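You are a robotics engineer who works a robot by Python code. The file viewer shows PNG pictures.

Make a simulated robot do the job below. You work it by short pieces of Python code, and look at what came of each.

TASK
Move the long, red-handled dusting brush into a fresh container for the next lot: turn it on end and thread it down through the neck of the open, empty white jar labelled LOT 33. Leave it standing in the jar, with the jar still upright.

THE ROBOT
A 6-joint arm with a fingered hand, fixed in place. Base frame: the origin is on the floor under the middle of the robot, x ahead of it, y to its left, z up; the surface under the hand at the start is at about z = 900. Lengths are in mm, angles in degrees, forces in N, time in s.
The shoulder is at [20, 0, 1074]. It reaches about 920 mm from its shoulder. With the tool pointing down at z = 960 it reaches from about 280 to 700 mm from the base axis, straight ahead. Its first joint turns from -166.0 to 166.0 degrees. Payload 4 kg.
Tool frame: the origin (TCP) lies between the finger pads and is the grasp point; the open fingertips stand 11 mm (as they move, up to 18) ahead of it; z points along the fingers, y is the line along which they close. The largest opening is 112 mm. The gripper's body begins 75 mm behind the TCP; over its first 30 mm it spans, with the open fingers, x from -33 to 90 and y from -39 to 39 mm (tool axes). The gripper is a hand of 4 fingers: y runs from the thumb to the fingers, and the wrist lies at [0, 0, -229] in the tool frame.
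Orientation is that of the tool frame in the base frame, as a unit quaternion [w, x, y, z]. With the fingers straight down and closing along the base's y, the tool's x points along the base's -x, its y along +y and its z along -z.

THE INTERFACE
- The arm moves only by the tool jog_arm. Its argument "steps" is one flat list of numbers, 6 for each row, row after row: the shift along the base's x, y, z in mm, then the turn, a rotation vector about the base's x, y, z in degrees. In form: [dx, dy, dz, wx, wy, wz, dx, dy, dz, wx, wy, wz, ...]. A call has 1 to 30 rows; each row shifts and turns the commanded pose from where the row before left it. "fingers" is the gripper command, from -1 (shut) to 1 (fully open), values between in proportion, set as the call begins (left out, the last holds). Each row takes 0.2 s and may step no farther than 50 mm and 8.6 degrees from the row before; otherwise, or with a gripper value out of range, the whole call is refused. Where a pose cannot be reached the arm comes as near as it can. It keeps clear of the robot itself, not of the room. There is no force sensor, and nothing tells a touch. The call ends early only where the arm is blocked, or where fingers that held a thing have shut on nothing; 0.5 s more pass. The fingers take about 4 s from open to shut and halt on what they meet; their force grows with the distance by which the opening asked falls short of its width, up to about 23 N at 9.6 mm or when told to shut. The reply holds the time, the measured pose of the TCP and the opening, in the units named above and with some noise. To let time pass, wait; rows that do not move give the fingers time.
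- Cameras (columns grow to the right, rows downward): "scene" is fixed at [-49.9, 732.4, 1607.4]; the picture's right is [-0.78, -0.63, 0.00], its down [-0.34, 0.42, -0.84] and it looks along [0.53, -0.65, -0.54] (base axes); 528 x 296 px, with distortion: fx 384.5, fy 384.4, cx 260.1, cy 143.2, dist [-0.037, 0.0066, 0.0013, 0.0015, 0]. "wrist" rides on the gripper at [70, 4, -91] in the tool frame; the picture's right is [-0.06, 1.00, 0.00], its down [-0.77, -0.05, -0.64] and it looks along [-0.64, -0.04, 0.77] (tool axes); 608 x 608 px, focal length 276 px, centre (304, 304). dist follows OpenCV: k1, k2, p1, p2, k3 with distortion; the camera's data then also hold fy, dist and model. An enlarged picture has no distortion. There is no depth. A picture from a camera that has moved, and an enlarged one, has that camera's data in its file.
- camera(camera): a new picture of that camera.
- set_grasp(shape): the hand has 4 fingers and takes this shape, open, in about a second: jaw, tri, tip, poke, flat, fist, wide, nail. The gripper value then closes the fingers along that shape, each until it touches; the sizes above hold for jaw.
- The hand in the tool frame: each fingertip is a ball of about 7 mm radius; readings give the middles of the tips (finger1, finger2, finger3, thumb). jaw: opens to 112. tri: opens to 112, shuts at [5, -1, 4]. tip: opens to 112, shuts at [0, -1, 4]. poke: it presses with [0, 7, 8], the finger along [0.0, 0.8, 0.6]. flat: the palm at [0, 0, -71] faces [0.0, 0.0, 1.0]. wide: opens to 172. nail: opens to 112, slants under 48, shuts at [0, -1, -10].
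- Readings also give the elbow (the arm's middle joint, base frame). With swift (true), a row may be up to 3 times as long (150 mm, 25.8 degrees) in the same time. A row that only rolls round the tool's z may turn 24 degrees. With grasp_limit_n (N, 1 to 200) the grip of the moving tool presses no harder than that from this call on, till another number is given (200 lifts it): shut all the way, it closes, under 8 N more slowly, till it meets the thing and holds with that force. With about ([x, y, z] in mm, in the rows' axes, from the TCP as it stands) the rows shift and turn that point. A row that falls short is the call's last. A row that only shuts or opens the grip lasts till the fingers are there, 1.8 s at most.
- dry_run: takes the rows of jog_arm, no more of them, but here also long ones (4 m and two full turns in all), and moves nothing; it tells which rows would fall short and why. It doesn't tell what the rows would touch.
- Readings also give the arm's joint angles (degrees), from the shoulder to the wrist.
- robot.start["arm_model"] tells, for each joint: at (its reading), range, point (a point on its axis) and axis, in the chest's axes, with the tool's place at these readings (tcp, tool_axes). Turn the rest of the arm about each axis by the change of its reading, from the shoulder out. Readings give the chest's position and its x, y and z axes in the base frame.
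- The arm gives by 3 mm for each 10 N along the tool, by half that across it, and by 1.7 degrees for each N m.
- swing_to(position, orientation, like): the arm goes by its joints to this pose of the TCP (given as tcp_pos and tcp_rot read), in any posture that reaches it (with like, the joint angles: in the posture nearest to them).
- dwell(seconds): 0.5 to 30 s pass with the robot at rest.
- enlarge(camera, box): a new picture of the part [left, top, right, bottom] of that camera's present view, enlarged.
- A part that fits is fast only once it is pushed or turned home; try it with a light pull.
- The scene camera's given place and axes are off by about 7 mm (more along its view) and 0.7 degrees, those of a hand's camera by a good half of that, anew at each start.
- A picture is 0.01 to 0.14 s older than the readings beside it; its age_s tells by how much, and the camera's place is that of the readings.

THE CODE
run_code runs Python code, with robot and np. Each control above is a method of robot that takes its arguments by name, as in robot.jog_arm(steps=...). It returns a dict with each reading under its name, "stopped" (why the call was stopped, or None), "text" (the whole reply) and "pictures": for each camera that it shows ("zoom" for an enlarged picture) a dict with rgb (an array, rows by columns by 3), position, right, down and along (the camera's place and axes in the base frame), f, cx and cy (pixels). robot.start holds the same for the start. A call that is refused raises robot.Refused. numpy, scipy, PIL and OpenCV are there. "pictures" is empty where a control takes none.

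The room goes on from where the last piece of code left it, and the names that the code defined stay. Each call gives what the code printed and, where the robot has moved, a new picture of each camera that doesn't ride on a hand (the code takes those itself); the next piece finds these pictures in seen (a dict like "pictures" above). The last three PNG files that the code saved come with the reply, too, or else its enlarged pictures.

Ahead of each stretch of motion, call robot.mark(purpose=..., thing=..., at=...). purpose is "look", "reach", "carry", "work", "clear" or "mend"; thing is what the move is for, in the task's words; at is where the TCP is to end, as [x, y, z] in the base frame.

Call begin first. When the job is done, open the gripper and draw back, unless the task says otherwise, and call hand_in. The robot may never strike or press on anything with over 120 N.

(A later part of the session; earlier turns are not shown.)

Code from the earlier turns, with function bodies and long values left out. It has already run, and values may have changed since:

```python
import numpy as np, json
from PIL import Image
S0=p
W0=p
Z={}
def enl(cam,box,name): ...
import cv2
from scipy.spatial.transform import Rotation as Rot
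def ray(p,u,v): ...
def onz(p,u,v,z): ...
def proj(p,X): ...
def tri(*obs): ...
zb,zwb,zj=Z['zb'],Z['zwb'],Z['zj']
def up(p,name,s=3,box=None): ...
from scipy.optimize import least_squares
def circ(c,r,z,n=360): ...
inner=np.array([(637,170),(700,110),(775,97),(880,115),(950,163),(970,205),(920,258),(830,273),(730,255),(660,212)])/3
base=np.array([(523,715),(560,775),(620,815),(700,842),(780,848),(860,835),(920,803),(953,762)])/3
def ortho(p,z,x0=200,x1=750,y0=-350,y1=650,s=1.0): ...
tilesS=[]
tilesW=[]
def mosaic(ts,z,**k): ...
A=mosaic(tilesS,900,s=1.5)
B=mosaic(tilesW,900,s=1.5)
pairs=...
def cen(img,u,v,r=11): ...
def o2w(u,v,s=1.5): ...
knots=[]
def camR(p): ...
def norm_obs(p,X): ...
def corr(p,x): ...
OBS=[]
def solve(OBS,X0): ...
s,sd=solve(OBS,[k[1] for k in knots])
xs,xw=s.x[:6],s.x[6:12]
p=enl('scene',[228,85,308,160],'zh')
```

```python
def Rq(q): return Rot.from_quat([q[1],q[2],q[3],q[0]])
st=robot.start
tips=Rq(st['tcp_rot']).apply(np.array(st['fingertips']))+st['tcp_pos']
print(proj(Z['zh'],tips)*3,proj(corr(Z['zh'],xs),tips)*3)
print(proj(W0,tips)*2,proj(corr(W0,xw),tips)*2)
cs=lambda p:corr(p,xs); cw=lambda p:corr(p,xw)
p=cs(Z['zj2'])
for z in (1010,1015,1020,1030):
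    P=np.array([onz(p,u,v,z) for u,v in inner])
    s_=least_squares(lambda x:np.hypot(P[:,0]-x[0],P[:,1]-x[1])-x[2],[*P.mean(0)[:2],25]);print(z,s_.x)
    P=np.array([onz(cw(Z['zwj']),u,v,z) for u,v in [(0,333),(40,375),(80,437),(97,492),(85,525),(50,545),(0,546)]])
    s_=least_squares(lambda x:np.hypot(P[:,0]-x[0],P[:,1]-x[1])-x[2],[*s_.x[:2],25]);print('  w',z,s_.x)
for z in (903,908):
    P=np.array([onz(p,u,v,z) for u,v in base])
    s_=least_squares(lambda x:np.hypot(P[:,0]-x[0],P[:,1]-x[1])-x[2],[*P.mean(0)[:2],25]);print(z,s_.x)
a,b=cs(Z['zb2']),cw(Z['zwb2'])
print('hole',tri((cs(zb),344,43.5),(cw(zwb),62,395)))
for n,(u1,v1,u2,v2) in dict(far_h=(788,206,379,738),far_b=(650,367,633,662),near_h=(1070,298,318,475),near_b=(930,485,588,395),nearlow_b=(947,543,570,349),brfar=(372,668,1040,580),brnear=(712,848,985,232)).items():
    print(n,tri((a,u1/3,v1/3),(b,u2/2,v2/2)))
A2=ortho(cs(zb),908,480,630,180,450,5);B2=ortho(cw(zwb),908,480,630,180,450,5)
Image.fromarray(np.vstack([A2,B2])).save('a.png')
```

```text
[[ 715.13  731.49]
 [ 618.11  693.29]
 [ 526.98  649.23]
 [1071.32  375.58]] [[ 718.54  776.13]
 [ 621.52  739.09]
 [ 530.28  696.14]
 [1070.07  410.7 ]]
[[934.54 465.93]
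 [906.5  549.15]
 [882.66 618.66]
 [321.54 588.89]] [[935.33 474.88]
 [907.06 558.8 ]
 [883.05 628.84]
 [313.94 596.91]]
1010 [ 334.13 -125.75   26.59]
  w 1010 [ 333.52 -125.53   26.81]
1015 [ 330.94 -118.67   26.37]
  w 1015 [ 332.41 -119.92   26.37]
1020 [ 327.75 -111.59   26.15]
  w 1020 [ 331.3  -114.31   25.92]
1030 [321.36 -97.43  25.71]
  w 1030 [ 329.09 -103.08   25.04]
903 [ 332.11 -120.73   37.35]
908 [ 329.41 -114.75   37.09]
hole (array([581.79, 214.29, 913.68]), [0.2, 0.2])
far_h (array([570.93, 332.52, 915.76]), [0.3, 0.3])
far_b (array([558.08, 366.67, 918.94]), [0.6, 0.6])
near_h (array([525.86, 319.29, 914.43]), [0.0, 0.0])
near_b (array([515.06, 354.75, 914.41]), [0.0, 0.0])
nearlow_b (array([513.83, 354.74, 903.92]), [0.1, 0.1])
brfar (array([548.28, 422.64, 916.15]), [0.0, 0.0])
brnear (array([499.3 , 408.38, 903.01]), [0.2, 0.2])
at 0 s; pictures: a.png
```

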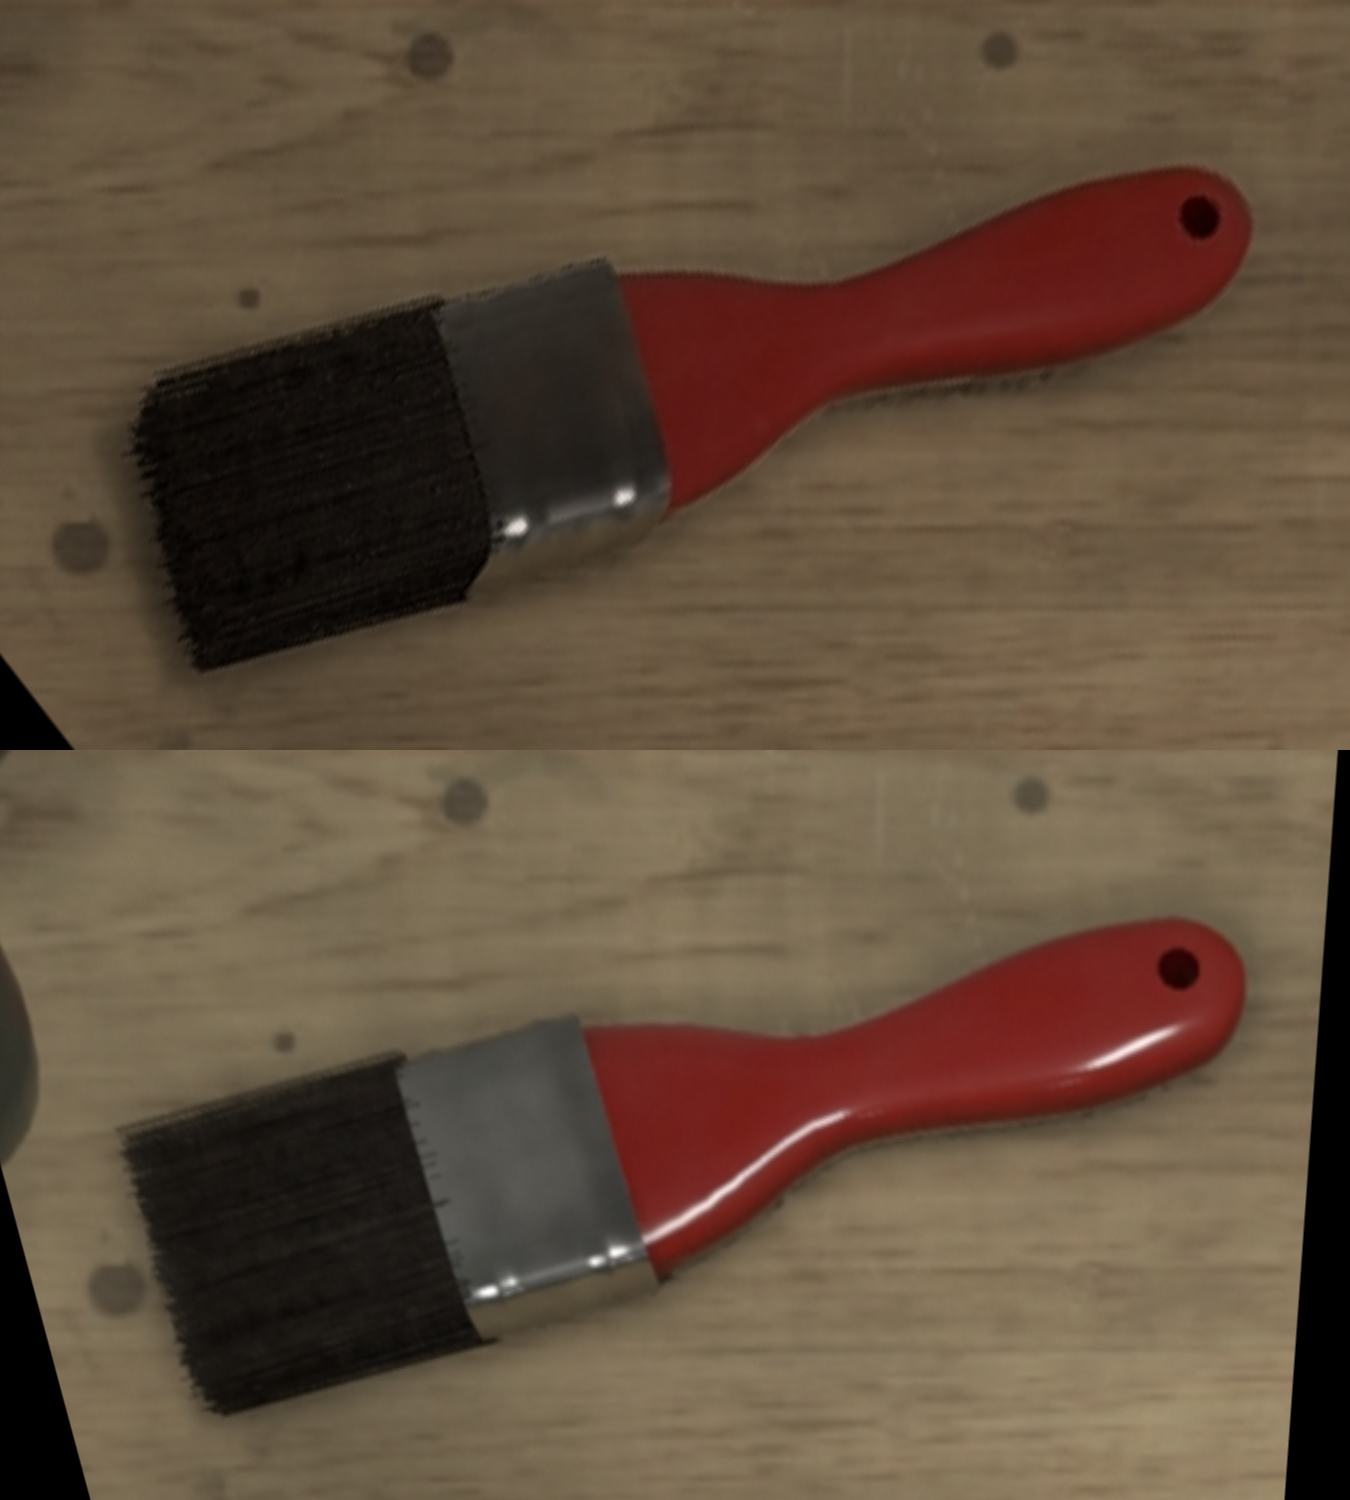

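```python
am=robot.start['arm_model'];CH=np.array([0,0,1074.])
q0=np.array(am['at']);AX=np.array(am['axis']);PT=np.array(am['point']);RG=np.array(am['range'])
idx=[0,1,3,4,5,6]
def fk(q,pts=False):
    R=np.eye(3);t=np.zeros(3);out=[]
    for i in range(7):
        out.append(R@PT[i]+t+CH)
        if i==2: continue
        Ri=Rot.from_rotvec(AX[i]/np.linalg.norm(AX[i])*np.radians(q[i]-q0[i])).as_matrix()
        t=t+R@(PT[i]-Ri@PT[i]);R=R@Ri
    P=R@np.array(am['tcp'])+t+CH;M=R@np.array(am['tool_axes']).T
    return (P,M,np.array(out)) if pts else (P,M)
def ik(P,M,qs):
    def f(x):
        q=np.zeros(7);q[idx]=x;p,m=fk(q);return np.r_[p-P,Rot.from_matrix(m@M.T).as_rotvec()*300]
    x0=np.clip(np.array(qs)[idx],RG[idx,0]+.1,RG[idx,1]-.1)
    s=least_squares(f,x0,bounds=(RG[idx,0],RG[idx,1]),max_nfev=60);q=np.zeros(7);q[idx]=s.x;return q,np.linalg.norm(s.fun)
def Mh(head,down):
    h,d=np.radians([head,down]);z=np.array([np.cos(h)*np.cos(d),np.sin(h)*np.cos(d),-np.sin(d)]);x=np.array([np.cos(h)*np.sin(d),np.sin(h)*np.sin(d),np.cos(d)])
    return np.stack([x,np.cross(z,x),z],1)
np.set_printoptions(precision=0,suppress=True,linewidth=170)
qg,e=ik(np.array([543,344,912.]),Mh(106,90),q0);print('grasp',qg,e)
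rng=np.random.default_rng(0)
for head in range(-180,180,20):
    for z in (1055,1180):
        sols=[]
        for k in range(7):
            qs=np.array([rng.uniform(-30,60),rng.uniform(-30,60),0,rng.uniform(80,140),rng.uniform(-80,80),rng.uniform(-110,110),rng.uniform(-170,170)])
            q,e=ik(np.array([333.5,-124.5,z]),Mh(head,0),qs)
            if e<1 and not any(np.abs(q-s_).max()<3 for s_ in sols): sols.append(q)
        print(head,z,sols)
```

```text
grasp [-33.  57.   0.  63.  -0.  61.  17.] 1.8526062683401696e-13
-180 1055 []
-180 1180 []
-160 1055 []
-160 1180 []
-140 1055 []
-140 1180 []
-120 1055 []
-120 1180 []
-100 1055 []
-100 1180 []
-80 1055 []
-80 1180 []
-60 1055 []
-60 1180 []
-40 1055 []
-40 1180 []
-20 1055 []
-20 1180 []
0 1055 []
0 1180 []
20 1055 []
20 1180 []
40 1055 [array([ 78.,  51.,   0., 145., -82.,  26., -18.])]
40 1180 []
60 1055 []
60 1180 []
80 1055 []
80 1180 []
100 1055 []
100 1180 []
120 1055 []
120 1180 []
140 1055 []
140 1180 []
160 1055 []
160 1180 []
at 0 s; pictures: none, as the robot has not moved
```

```python
ims=[]
for b in ([120,0,280,70],[300,20,450,130],[420,60,528,200],[0,200,180,296]):
    ims.append(robot.enlarge(camera='scene',box=b)['pictures']['zoom']['rgb'])
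Image.fromarray(np.vstack([np.hstack(ims[:2]),np.hstack(ims[2:])])).resize((1584,888),Image.BICUBIC).save('a.png')
ims=[robot.enlarge(camera='wrist',box=b)['pictures']['zoom']['rgb'] for b in ([400,60,608,268],[0,220,200,420])]
Image.fromarray(np.hstack(ims)).save('b.png')
```

```text
at 0 s; pictures: a.png, b.png
```

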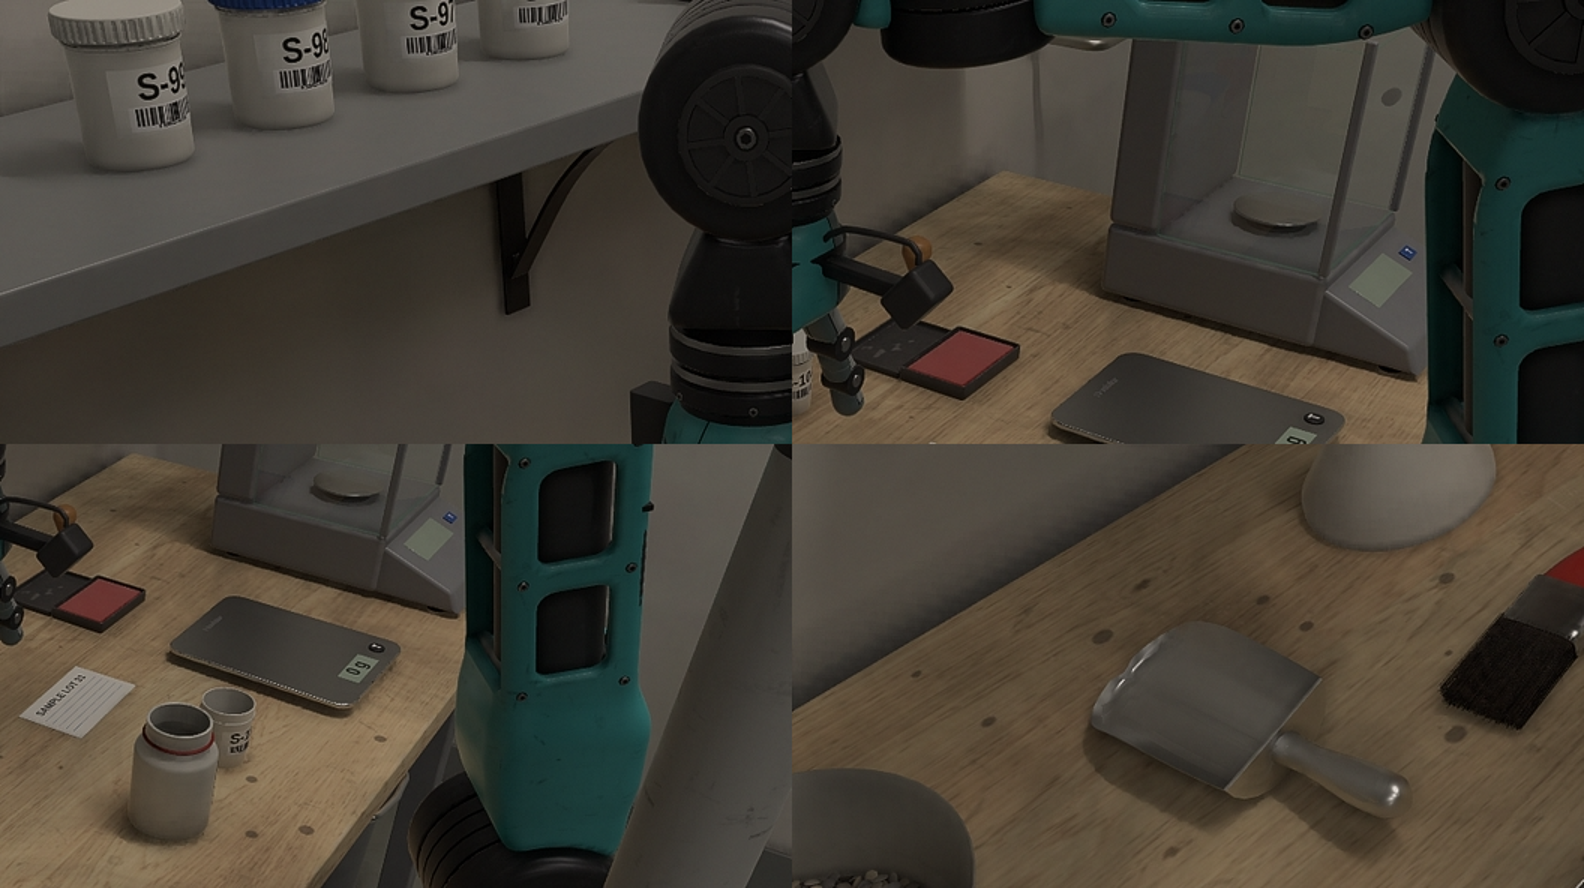

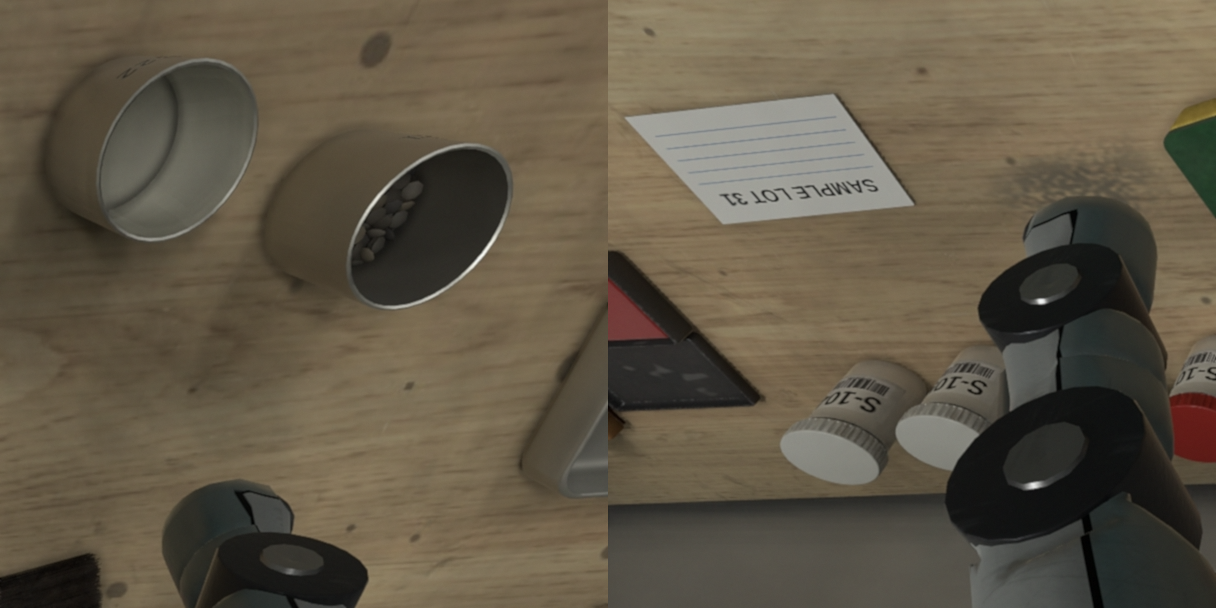

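```python
AXn=AX/np.maximum(np.linalg.norm(AX,axis=1,keepdims=True),1e-9)
KK=[np.array([[0,-a[2],a[1]],[a[2],0,-a[0]],[-a[1],a[0],0]]) for a in AXn]
TCP0=np.array(am['tcp']);M0=np.array(am['tool_axes']).T
def fkb(Q):
    n=len(Q);R=np.tile(np.eye(3),(n,1,1));t=np.zeros((n,3));ps=[];ax=[]
    for j,i in enumerate(idx):
        ps.append(R@PT[i]+t+CH);ax.append(R@AXn[i])
        a=np.radians(Q[:,j]-q0[i])[:,None,None];Ri=np.eye(3)+np.sin(a)*KK[i]+(1-np.cos(a))*(KK[i]@KK[i])
        t=t+np.einsum('nij,nj->ni',R,PT[i]-Ri@PT[i]);R=R@Ri
    return R@TCP0+t+CH,R@M0,np.stack(ps,1),np.stack(ax,1)
LO,HI=RG[idx,0],RG[idx,1]
def ikb(P,M,Q,it=60):
    Q=Q.copy()
    for k in range(it):
        p,m,ps,ax=fkb(Q);e=np.c_[P-p,Rot.from_matrix(M@m.transpose(0,2,1)).as_rotvec()*300]
        J=np.concatenate([np.cross(ax,p[:,None]-ps),ax*300],2).transpose(0,2,1)
        d=np.degrees(np.linalg.solve(J.transpose(0,2,1)@J+np.eye(6)*(100 if k<it-15 else 1),np.einsum('nij,ni->nj',J,e)[...,None])[...,0])
        d*=np.minimum(1,20/np.maximum(np.abs(d).max(1,keepdims=True),1e-9));Q=Q+d
        Q[:,5]=(Q[:,5]+180)%360-180
        Q[:,:5]=np.clip(Q[:,:5],LO[:5],HI[:5])
    return Q,np.linalg.norm(e,axis=1)
def margin(Q): return np.minimum(Q-LO,HI-Q).min(-1)
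def best(Ps,Ms,k=10):
    n=len(Ps);Q=rng.uniform([-40,-30,80,-80,-110,-170],[80,60,140,80,110,170],(n*k,6))
    Q,e=ikb(np.repeat(Ps,k,0),np.repeat(Ms,k,0),Q);m=np.where(e<1,margin(Q),-99).reshape(n,k)
    j=m.argmax(1);return Q.reshape(n,k,6)[np.arange(n),j],m.max(1)
FL=np.diag([-1,-1,1.])
heads=list(range(-180,180,15))
print('            ',' '.join('%4d'%h for h in heads))
for flip in (0,1):
  for down in (0,10,20,30,40,50):
    for z in (1055,1175):
        Ms=np.array([Mh(h,down)@(FL if flip else np.eye(3)) for h in heads]);Q,m=best(np.tile([333.5,-124.5,z],(len(heads),1)),Ms)
        print(flip,'%3d'%down,z,' ',' '.join('%4d'%x if x>-99 else '   .' for x in m))
```

```text
-180 -165 -150 -135 -120 -105  -90  -75  -60  -45  -30  -15    0   15   30   45   60   75   90  105  120  135  150  165
0   0 1055      .    .    .    .    .    .    0    .    .    .    .    .    .    .    .    0    .    .    .    .    .    .    .    .
0   0 1175      .    .    .    .    .    .    .    .    .    .    .    .    .    .    .    .    .    .    .    .    .    .    .    .
0  10 1055      .    .    .    .    .   -5    0    .    .    .    .    .    .    .    .    6    0    .    .    .    .    .    .    .
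0  10 1175      .    .    .    .    .    .    .    .    .    .    .    .    .    .    .    .    .    .    .    .    .    .    .    .
0  20 1055      .    .    .    .    .   -4   -5    .    .    .    .    .    .    .    .    7    7    .    .    .    .    .    .    .
0  20 1175      .    .    .    .    .    .    .    4    .    .    .    .    .    .    4    .    .    .    .    .    .    .    .    .
0  30 1055      1    .    .    .    0   -3   -5    .    .    .    .    .    .    .    .    8   15    8    .    .    .    1    5    5
0  30 1175      .    .    .    .    .    .    2   10    3    .    .    .    .    2   10    3    .    .    .    .    .    .    .    .
0  40 1055      .    .    .   -1   -3   -2    0    2    .    .    .    .    .    .    1   10   19   18   10    .    .    6   12   13
0  40 1175      .    .    .    .    .    .    9   17   10    5    3    3    4    9   16    9    0    .    .    .    .    .    .    .
0  50 1055      4    0   -1   -5   -6   -1    4    6    0    .    .    .    .    .    5   12   20   27   25   20   16   11   24   24
0  50 1175      2    0    .    .    .    6   16   22   16   12   10   10   12   16   21   17    8    .    .    .    .    2    4    4
1   0 1055      .    .    .    .    .    .    0    .    .    .    .    .    .    .    .    0    .    .    .    .    .    .    .    .
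1   0 1175      .    .    .    .    .    .    .    .    .    .    .    .    .    .    .    .    .    .    .    .    .    .    .    .
1  10 1055      .    .    .    .    .    0    6    .    .    .    .    .    .    .    .    0   -6    .    .    .    .    .    .    .
1  10 1175      .    .    .    .    .    .    .    .    .    .    .    .    .    .    .    .    .    .    .    .    .    .    .    .
1  20 1055      .    .    .    .    .    7    8    .    .    .    .    .    .    .    .   -4   -5    .    .    .    .    .    .    .
1  20 1175      .    .    .    .    .    .    .    4    .    .    .    .    .    .    4    .    .    .    .    .    .    .    .    .
1  30 1055      1    .    .    .    7   14    9    .    .    .    .    .    .    .    .   -5   -3    0    .    .    .    1    5    5
1  30 1175      .    .    .    .    .    .    2   10    3    .    .    .    .    2   10    3    .    .    .    .    .    .    .    .
1  40 1055      6    .    .    9   17   20   11    2    .    .    .    .    .    .    1    0   -2   -3   -1    .    .    6   12   13
1  40 1175      .    .    .    .    .    .    9   17   10    5    3    3    4    9   16   10    0    .    .    .    .    .    .    .
1  50 1055     11   15   20   24   28   20   13    6    0    .    .    .    .    .    5    5    0   -6   -5   -2    0    3   24   24
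1  50 1175      2    0    .    .    .    6   16   22   16   12   10   10   12   16   21   17    8    .    .    .    .    2    4    4
at 0 s; pictures: none, as the robot has not moved
```

```python
np.set_printoptions(precision=1,suppress=True,linewidth=170)
print('wall',onz(cw(W0),230,379,900),onz(cw(W0),420,372,900),onz(cs(S0),0,256,900))
def onx(p,u,v,x):
    o,d=ray(p,u,v); return o+d*(x-o[0])/d[0]
for xw_ in (810,840):
    c=onx(cs(S0),97/3,118/3,xw_);print(c,onz(cs(S0),273/3,183/3,c[2]),onz(cs(S0),745/3,28/3,c[2]))
print('funnel top',tri((cs(S0),391/3,530/3),(cw(W0),756/2,758/2)),'spray top',tri((cs(S0),463/3,350/3),(cw(W0),629/2,899/2)))
JAR=np.array([333.5,-124.5,1011.])
def ins_pose(depth,tilt,head,phi,sg=150,zt=10):
    # depth: length of brush below the rim centre
    up_=Mh(head,tilt)[:,0];M=Mh(head,tilt+phi)
    return JAR+up_*(sg-depth)-M[:,2]*zt,M
for phi in (0,6):
  for head in (30,35,40,45,50):
    L=[(-30,30),(-30,25),(0,25),(0,20),(30,20),(30,15),(60,15),(60,10),(85,10),(107,8)]
    Ps,Ms=zip(*[ins_pose(d,t,head,phi) for d,t in L]);Q,m=best(np.array(Ps),np.array(Ms))
    print(phi,head,m)
print(Q)
```

```text
wall [840.   -8.6 900. ] [837.3 459.7 900. ] [836.2 645.2 900. ]
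[ 810.  417. 1376.] [ 586.2  414.  1376. ] [ 588.6  -22.2 1376. ]
[ 840.   406.1 1367.7] [ 608.4  403.  1367.7] [ 610.9  -48.4 1367.7]
funnel top (array([ 716.7,  325.6, 1000.9]), [0.8, 0.8]) spray top (array([ 743.9,  201.4, 1115.3]), [1.3, 1.3])
0 30 [ 13.4  10.4   6.3   3.6   0.2 -99.  -99.  -99.  -99.  -99. ]
0 35 [ 15.2  11.5   8.8   6.6   3.5   1.7 -99.  -99.  -99.  -99. ]
0 40 [14.5  8.9 10.5  5.9  6.9  4.4  3.8  2.9  2.2  2. ]
0 45 [11.7  6.3  8.3  3.8  6.4  2.7  5.6  2.4  4.9  5.7]
0 50 [8.9 3.6 6.  1.5 4.5 0.6 3.8 0.4 3.  3.9]
6 30 [ 17.2  14.2   9.9   7.    3.3   0.8 -99.  -99.  -99.  -99. ]
6 35 [ 18.7  15.9  12.1   9.7   6.3   4.3   1.7   0.3 -99.  -99. ]
6 40 [18.9 13.  14.4  9.7  9.3  7.8  5.5  4.4  3.3  2.5]
6 45 [15.9 10.1 12.3  7.5 10.2  6.2  9.2  5.8  7.5  6.9]
6 50 [13.   7.3  9.9  5.1  8.2  4.1  7.4  3.9  6.7  7.7]
[[ 52.7  10.  123.1 -71.   33.4  37.1]
 [ 57.6  12.1 124.2 -76.7  32.9  34.9]
 [ 59.7  14.5 127.6 -74.1  32.9  27.6]
 [ 63.7  17.4 128.6 -78.9  33.   25.2]
 [ 65.2  20.5 131.3 -75.8  33.   18.1]
 [ 68.3  23.9 132.  -79.9  33.4  15.7]
 [ 69.4  27.6 133.9 -76.6  33.2   8.9]
 [ 71.7  31.4 134.3 -80.1  33.9   6.7]
 [ 72.2  34.8 135.2 -77.3  33.5   1.5]
 [ 73.2  39.6 135.7 -76.3  33.3  -3.6]]
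at 0 s; pictures: none, as the robot has not moved
```

```python
from scipy.spatial.transform import Slerp
from scipy.interpolate import CubicSpline, PchipInterpolator
def rows_from(P0,M0_,poses):
    rows=[];P,M=np.array(P0,float),M0_
    for p_,m_ in poses:
        rows.append(np.r_[p_-P,np.degrees(Rot.from_matrix(m_@M.T).as_rotvec())]);P,M=np.array(p_,float),m_
    return np.array(rows)
def resample(fn,vmax=40,wmax=7.5,ease=True):
    ts=np.linspace(0,1,401);ps=[fn(t) for t in ts];r=rows_from(*ps[0],ps[1:])
    c=np.r_[0,np.cumsum(np.maximum(np.linalg.norm(r[:,:3],axis=1)/vmax,np.linalg.norm(r[:,3:],axis=1)/wmax))]
    n=1
    while True:
        w=np.ones(n)
        if ease and n>2: w[0]=w[-1]=0.5
        if w.sum()>=c[-1]: break
        n+=1
    u=np.cumsum(w)/w.sum()*c[-1]
    return [fn(t) for t in np.interp(u,c,ts)]
def bez(pts,t):
    pts=np.array(pts,float)
    while len(pts)>1: pts=pts[:-1]*(1-t)+pts[1:]*t
    return pts[0]
def hp(v): return v[:3],Mh(v[3],v[4])
CUR=[np.array([335.7,209.8,1223.4]),Mh(180,90)]
PHI=6
G=np.array([542.2,345.4,921.])
app=resample(lambda t:hp(bez([[*CUR[0],180,90],[500,330,1130,115,95],[540,353,995,106.8,96]],t)))
Ph,Mhov=ins_pose(-35,22,43,PHI)
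car=resample(lambda t:hp(bez([[*G,106.8,96],[*(G+[-10,0,230]),106.8,96],[480,120,1220,75,55],[*Ph,43,28]],t)))
ins=resample(lambda t:ins_pose(-35+142*t,22-13*t,43+4*t,PHI),15)
full=app+[hp(np.r_[G,106.8,96])]+car+ins
q=q0[idx][None]
for P,M in full:
    q,e=ikb(P[None],M[None],q,25);_,_,ps,_=fkb(q)
    tip=P+M@np.array([-150*np.cos(np.radians(PHI)),0,10+150*np.sin(np.radians(PHI))])
    print(P,q[0],'e%.1f m%.0f'%(e[0],margin(q)[0]),'tip',tip,'wr',ps[0,4])
print(len(app),len(car),len(ins))
sub=full[1::2]+[full[-1]]
print(robot.dry_run(steps=rows_from(*CUR,sub).ravel().tolist())['text'])
```

```text
[ 344.9  216.5 1218.1] [-34.    7.2  91.3   1.1  81.2 -53.5] e0.0 m34 tip [ 493.9  207.1 1193.1] wr [ 343.8  216.6 1446.9]
[ 363.4  230.  1206.8] [-34.8  10.5  89.1   3.4  79.8 -47.6] e0.0 m35 tip [ 510.2  201.7 1183.3] wr [ 360.1  230.7 1435.6]
[ 382.1  243.6 1194.5] [-35.5  14.   86.6   5.7  78.5 -41.9] e0.0 m36 tip [ 524.4  196.9 1172.5] wr [ 376.7  245.4 1423.3]
[ 400.9  257.2 1181.1] [-36.3  17.7  83.8   8.   77.5 -36.2] e0.0 m37 tip [ 536.3  192.8 1160.6] wr [ 393.8  260.6 1409.8]
[ 420.   270.9 1166.2] [-36.9  21.6  80.6  10.5  76.8 -30.6] e0.0 m38 tip [ 546.3  189.8 1147.2] wr [ 411.4  276.5 1394.8]
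[ 439.3  284.8 1149.5] [-37.5  25.8  76.8  13.   76.3 -25.1] e0.0 m39 tip [ 554.5  188.2 1131.9] wr [ 429.8  292.8 1377.9]
[ 459.1  298.8 1130.2] [-38.1  30.5  72.6  15.6  76.1 -19.9] e0.0 m39 tip [ 561.3  188.2 1114.3] wr [ 449.   309.7 1358.5]
[ 479.4  313.  1107.4] [-38.6  35.7  67.6  18.4  76.3 -14.8] e0.0 m39 tip [ 566.9  190.3 1093. ] wr [ 469.4  327.  1335.6]
[ 500.2  327.3 1079.3] [-39.   41.7  61.7  21.4  76.7 -10.2] e0.0 m38 tip [ 571.8  194.6 1066.5] wr [ 490.9  344.6 1307.3]
[ 518.9  339.8 1047.6] [-39.2  47.6  55.9  23.7  77.   -6.3] e0.0 m38 tip [ 576.4  200.3 1036.2] wr [ 510.6  359.9 1275.4]
[ 534.   349.4 1013.1] [-39.2  53.   51.3  24.2  76.6  -2.5] e0.0 m38 tip [ 581.1  205.9 1002.8] wr [ 526.7  371.6 1240.7]
[540. 353. 995.] [-39.   55.3  49.9  23.4  75.9  -0.5] e0.0 m39 tip [583.7 208.4 985.1] wr [ 533.1  375.9 1222.5]
[542.2 345.4 921. ] [-37.2  57.8  58.8  13.4  64.9   8.3] e0.0 m50 tip [585.9 200.8 911.1] wr [ 535.3  368.3 1148.5]
[541.2 344.8 940.4] [-37.3  56.4  58.1  14.2  67.    7.5] e0.0 m48 tip [584.7 200.2 930.2] wr [ 534.5  367.4 1168. ]
[538.5 340.2 978.9] [-36.8  53.1  57.5  14.3  70.6   7.2] e0.0 m44 tip [580.2 195.2 966.5] wr [ 532.9  359.6 1206.8]
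[ 534.5  330.2 1016.3] [-35.2  49.1  58.6  10.6  73.2  10.4] e0.0 m42 tip [572.5 184.6 999.2] wr [ 531.2  342.8 1244.7]
[ 529.1  314.5 1051.5] [-32.1  44.5  61.1   1.7  74.6  18. ] e0.0 m40 tip [ 561.2  168.6 1027.1] wr [ 528.7  316.5 1280.3]
[ 522.3  293.4 1083.4] [-27.6  39.8  64.4 -11.5  74.6  29.3] e0.0 m40 tip [ 546.3  147.9 1049.4] wr [ 524.4  280.8 1311.9]
[ 514.1  267.5 1111.2] [-22.   35.4  67.9 -25.9  72.9  41.4] e0.0 m42 tip [ 528.3  123.8 1065.8] wr [ 517.1  237.1 1338. ]
[ 504.6  237.9 1134.6] [-15.9  31.   72.4 -37.3  69.4  50.4] e0.0 m46 tip [ 507.9   98.1 1076.6] wr [ 505.8  187.5 1357.8]
[ 494.   205.7 1153.5] [ -9.6  26.4  78.2 -44.7  64.4  55.3] e0.0 m39 tip [ 486.2   72.1 1082.6] wr [ 489.9  134.5 1370.9]
[ 482.9  172.6 1167.9] [ -2.9  22.   84.6 -49.5  58.9  57.1] e0.0 m35 tip [ 464.9   47.5 1084.7] wr [ 469.8   81.9 1377.6]
[ 471.2  139.3 1178.7] [  4.2  17.9  91.2 -53.3  53.3  57.2] e0.0 m31 tip [ 444.5   24.4 1083.9] wr [ 446.1   31.3 1378.8]
[ 459.   105.8 1186.4] [ 11.8  14.5  97.6 -56.7  47.9  56.2] e0.0 m27 tip [ 425.3    2.5 1081.1] wr [ 419.   -16.8 1375.4]
[ 446.2   72.  1191.5] [ 19.9  11.7 103.8 -60.3  42.9  54.2] e0.0 m24 tip [ 407.4  -18.6 1076.7] wr [ 388.9  -62.  1367.8]
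[ 432.6   38.  1194.3] [ 28.6   9.6 109.7 -63.9  38.4  51.3] e0.0 m20 tip [ 391.   -39.4 1071. ] wr [ 356.2 -103.9 1356.7]
[ 418.1    3.6 1194.9] [ 37.7   8.5 115.4 -67.7  34.5  47.6] e0.0 m16 tip [ 375.9  -60.2 1064.3] wr [ 321.6 -142.2 1342.4]
[ 402.8  -31.  1193.3] [ 47.    8.4 120.7 -71.4  31.3  43.1] e0.0 m13 tip [ 362.   -81.6 1056.6] wr [ 285.4 -176.7 1325.1]
[ 386.3  -66.  1189.8] [ 56.3   9.4 125.5 -74.8  29.   37.9] e0.0 m9 tip [ 349.2 -104.  1048. ] wr [ 248.4 -207.3 1305.3]
[ 377.7  -83.3 1187.2] [ 60.8  10.2 127.8 -76.4  28.1  35.1] e0.0 m8 tip [ 343.1 -115.6 1043.5] wr [ 230.  -221.  1294.7]
[ 374.3  -86.2 1181.4] [ 61.8  11.2 128.8 -76.6  28.2  33. ] e0.0 m7 tip [ 341.  -117.5 1037.1] wr [ 226.2 -225.3 1286.6]
[ 367.8  -91.8 1169.5] [ 63.8  13.3 130.8 -77.   28.4  28.6] e0.0 m7 tip [ 337.  -121.2 1024.2] wr [ 219.  -233.5 1270.1]
[ 361.8  -97.2 1157.3] [ 65.6  15.6 132.5 -77.2  28.7  24.3] e0.0 m7 tip [ 333.5 -124.5 1011.1] wr [ 212.3 -241.5 1253.3]
[ 356.2 -102.3 1144.7] [ 67.3  18.1 134.1 -77.1  29.1  20. ] e0.0 m7 tip [ 330.5 -127.5  997.6] wr [ 206.3 -249.  1236. ]
[ 351.1 -107.1 1131.7] [ 68.8  20.8 135.4 -77.   29.4  15.7] e0.0 m7 tip [ 327.9 -130.   983.9] wr [ 200.7 -256.3 1218.3]
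[ 346.4 -111.5 1118.5] [ 70.1  23.6 136.5 -76.7  29.7  11.6] e0.0 m7 tip [ 325.8 -132.2  970. ] wr [ 195.8 -263.1 1200.2]
[ 342.3 -115.6 1105. ] [ 71.2  26.7 137.3 -76.3  30.    7.6] e0.0 m8 tip [ 324.2 -134.   955.9] wr [ 191.4 -269.5 1181.8]
[ 338.6 -119.2 1091.3] [ 72.2  29.8 137.9 -75.8  30.3   3.8] e0.0 m8 tip [ 323.  -135.4  941.6] wr [ 187.7 -275.5 1163.1]
[ 335.4 -122.5 1077.3] [ 73.   33.1 138.3 -75.4  30.5   0.2] e0.0 m9 tip [ 322.3 -136.3  927.2] wr [ 184.5 -281.  1144.2]
[ 332.7 -125.4 1063.2] [ 73.7  36.4 138.4 -74.9  30.7  -3.2] e0.0 m9 tip [ 322.  -136.7  912.6] wr [ 181.9 -286.  1125. ]
[ 331.5 -126.6 1056.1] [ 74.   38.1 138.3 -74.7  30.8  -4.8] e0.0 m9 tip [ 322.1 -136.7  905.3] wr [ 180.8 -288.3 1115.3]
12 17 11
every row is in reach
fingertips at the last pose, as now bent (base frame): [[383.0, -162.0, 1074.0], [380.0, -166.0, 1056.0], [377.0, -169.0, 1037.0], [286.0, -81.0, 1056.0]]
at 0 s; pictures: scene
```

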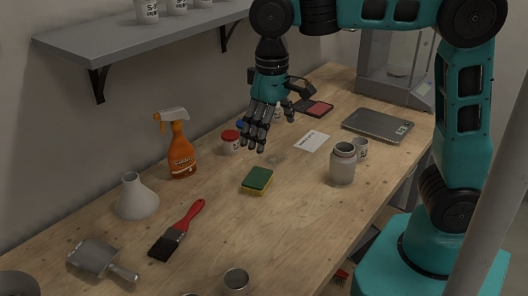

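```python
def go(poses,**k):
    global CUR,LAST
    rows=rows_from(*CUR,poses)
    r=robot.jog_arm(steps=[round(float(v),3) for v in rows.ravel()],**k);LAST=r
    CUR=[np.array(poses[-1][0],float),poses[-1][1]]
    print(r['text']);print('stopped',r['stopped'],'err',np.array(r['tcp_pos'])-CUR[0],np.degrees((Rq(r['tcp_rot'])*Rot.from_matrix(CUR[1]).inv()).as_rotvec()))
    return r
app=resample(lambda t:hp(bez([[*CUR[0],180,90],[490,325,1100,115,95],[541,350,975,106.8,96]],t)))
robot.mark(purpose='reach',thing='red-handled dusting brush',at=[542,345,921])
r=go(app,fingers=0.4)
W1=robot.camera(camera='wrist')['pictures']['wrist'];up(W1,'w',2)
p=enl('scene',[125,175,235,275],'zh1');up(p,'a',3)
```

```text
time: 2.9
tcp_pos: [538.2, 352.4, 975.9]
tcp_rot: [0.042, 0.597, 0.8, -0.031]
opening: 78.7
shape: jaw
fingertips: [[19.6, 46.3, 4.7], [-0.8, 46.0, 5.5], [-18.9, 46.8, 4.6], [-0.3, -47.0, 3.1]]
joint angles: [-38.6, 55.3, 0.0, 53.6, 18.7, 72.6, 4.1]
elbow: [287.1, 214.4, 1262.9]
joints allow a turn about the tool's z of: [170.0, -170.0]
chest position: [0.4, -1.0, 1074.4]
chest axes: [[1.0, 0.0, 0.0], [0.0, 1.0, 0.0], [0.0, 0.0, 1.0]]
stopped None err [-2.8  2.4  0.9] [ 0.  -0.  -0.3]
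zh1 (296, 528, 3) {'position': array([ -49.9,  732.4, 1607.4]), 'right': array([-0.8, -0.6,  0. ]), 'down': array([-0.3,  0.4, -0.8]), 'along': array([ 0.5, -0.7, -0.5]), 'f': 1126.9, 'cx': 500.5, 'cy': -93.4, 'age_s': 0.037}
at 3 s; pictures: scene, w.png, zh1.png, a.png
```

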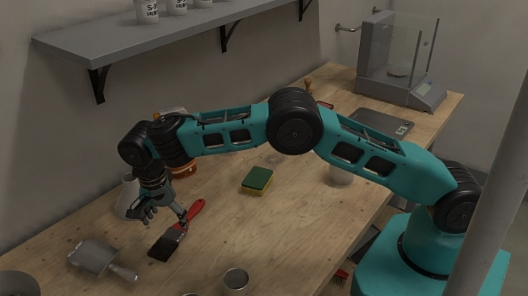

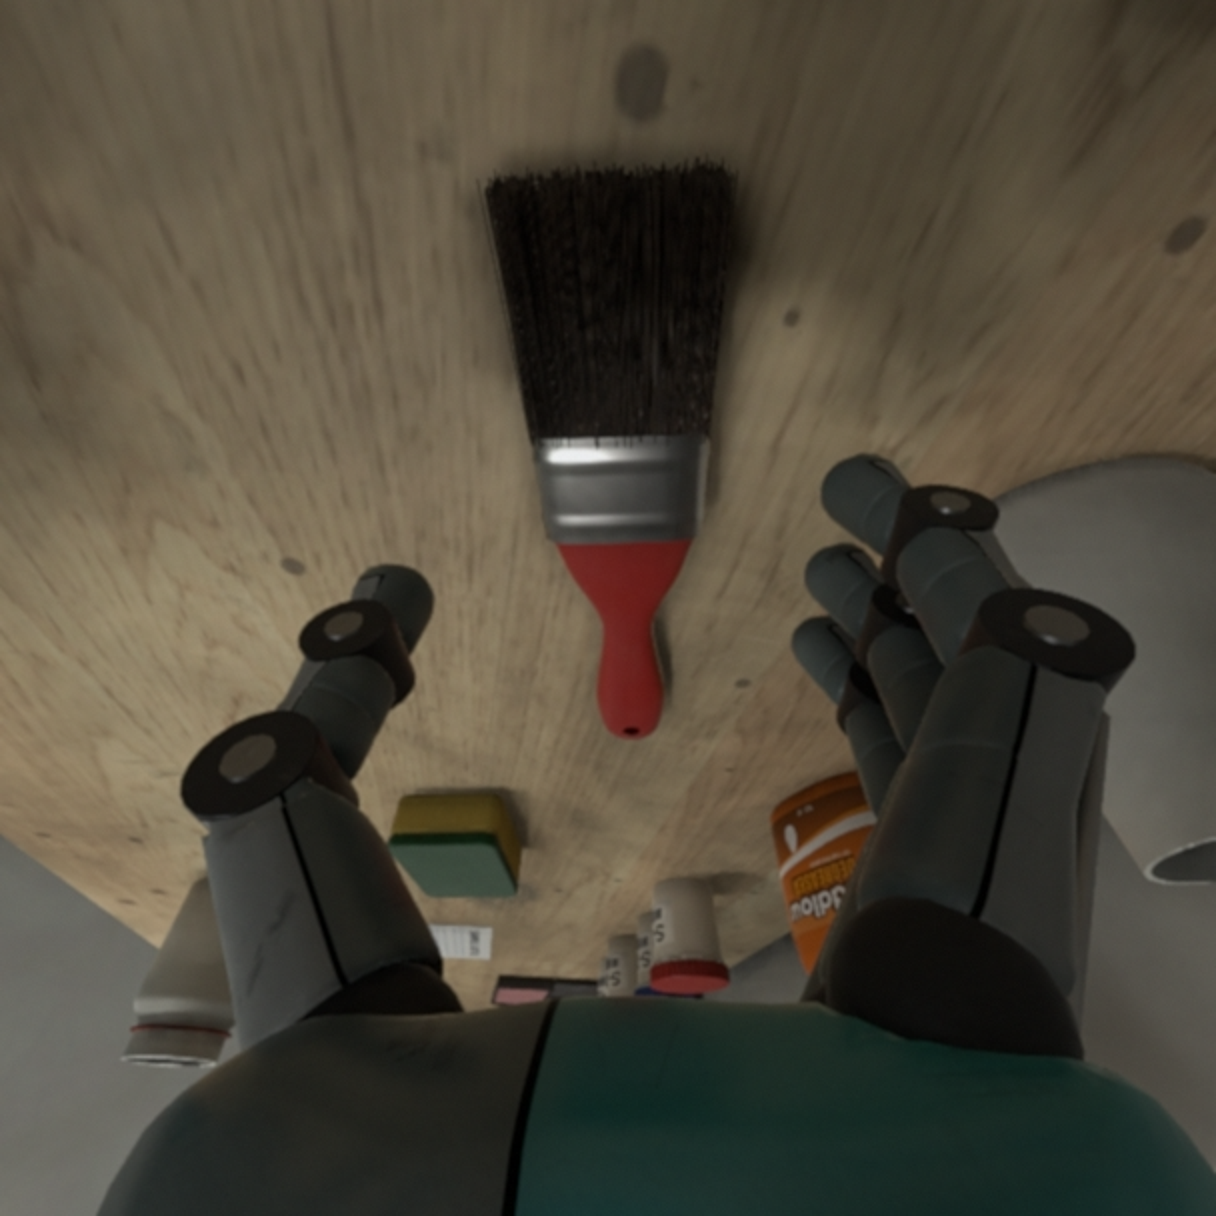

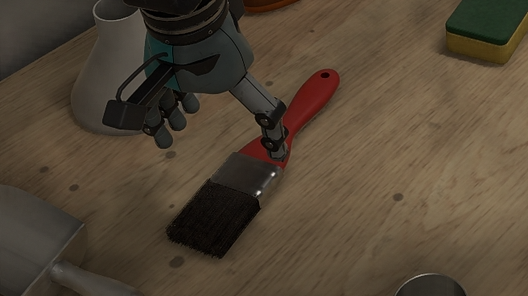

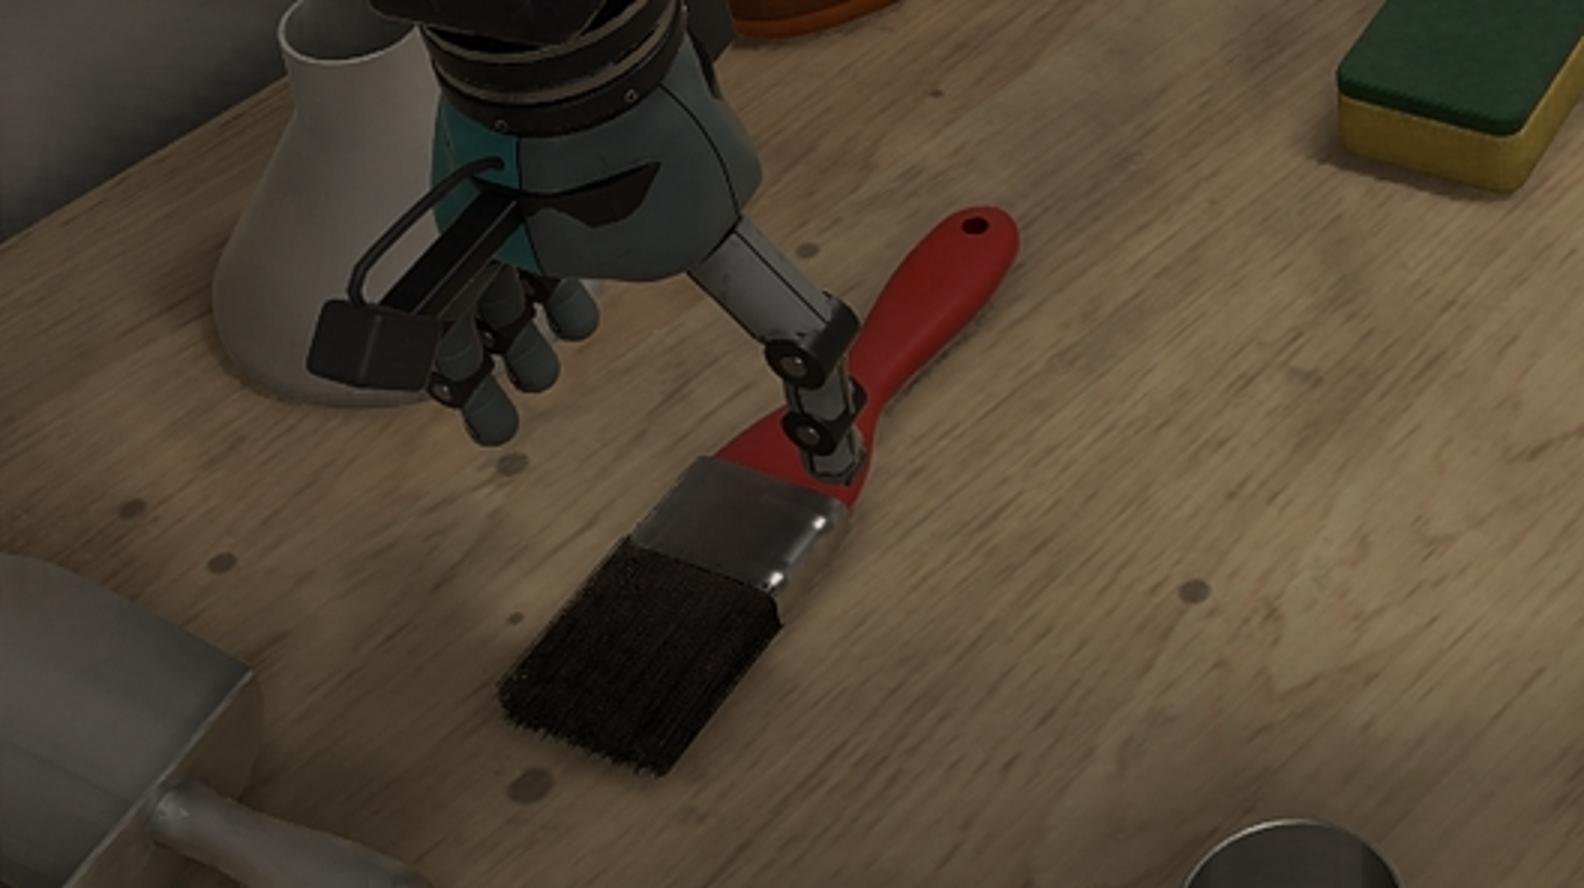

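```python
np.set_printoptions(precision=2,suppress=True,linewidth=170)
for k in range(3):
    r=robot.camera(camera='wrist');print(r['pictures']['wrist']['position'],r.get('tcp_pos'),r['text'][:200])
def nuv(p,u,v): o,d=ray(p,u,v);return norm_obs(p,o+d*100)
print(proj(cw(W1),np.c_[s.x[13:].reshape(-1,2),np.full(17,s.x[12])])*2)
O2=list(OBS)
for i,(u,v) in {2:(1185,235.5),3:(742.5,683.5),4:(730,770),5:(792,318),6:(641,84),7:(292.5,566.5),11:(135,840),12:(44,835)}.items():
    O2.append(('w',W1,i,nuv(W1,u/2,v/2),0.002))
s2,sd=solve(O2,[k[1] for k in knots]);print(s2.x[:13],sd[:13],s2.cost);print(s2.fun[-16:])
xs,xw=s2.x[:6],s2.x[6:12];ZT=s2.x[12]
p=enl('wrist',[200,70,420,290],'zw1');up(p,'a',2)
p=enl('wrist',[50,435,152,537],'zw1j')
```

```text
[ 520.3  429.8 1059.5] None taken
[ 520.3  429.8 1059.5] None taken
[ 520.3  429.8 1059.5] None taken
[[1339.78  229.54]
 [1193.    204.48]
 [ 881.43  454.92]
 [ 742.27  673.67]
 [ 728.92  762.86]
 [ 781.95  296.  ]
 [ 637.4    54.39]
 [ 286.22  553.39]
 [ 616.51  876.96]
 [ 470.21  897.29]
 [ 397.61  900.57]
 [ 130.93  836.77]
 [  37.69  831.68]
 [ 491.97  923.9 ]
 [ 489.73  956.07]
 [ 421.18  953.09]
 [ 411.59  919.75]]
[  9.72 -21.57  37.97   0.29  -2.02   1.17  12.16  10.18  19.94  -1.8   -0.66  -0.8  926.2 ] [2.99 2.49 2.32 0.09 0.17 0.13 1.01 1.85 1.93 0.08 0.14 0.16 2.58] 14658.941564258987
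[-34.2   58.7   20.81   0.01  19.44   2.37  16.65 -19.33   9.26 -25.09 -11.5   -7.06  -7.07  -5.58 -11.37  -6.84]
zw1 (608, 608, 3) {'position': array([ 520.3,  429.8, 1059.5]), 'right': array([0.97, 0.22, 0.  ]), 'down': array([ 0.15, -0.68,  0.72]), 'along': array([ 0.16, -0.7 , -0.7 ]), 'f': 763.7, 'cx': 287.4, 'cy': 646.7, 'age_s': 0.026}
zw1j (608, 608, 3) {'position': array([ 520.3,  429.8, 1059.5]), 'right': array([0.97, 0.22, 0.  ]), 'down': array([ 0.15, -0.68,  0.72]), 'along': array([ 0.16, -0.7 , -0.7 ]), 'f': 1647.2, 'cx': 1514.0, 'cy': -780.9, 'age_s': 0.026}
at 3 s; pictures: zw1.png, a.png, zw1j.png
```

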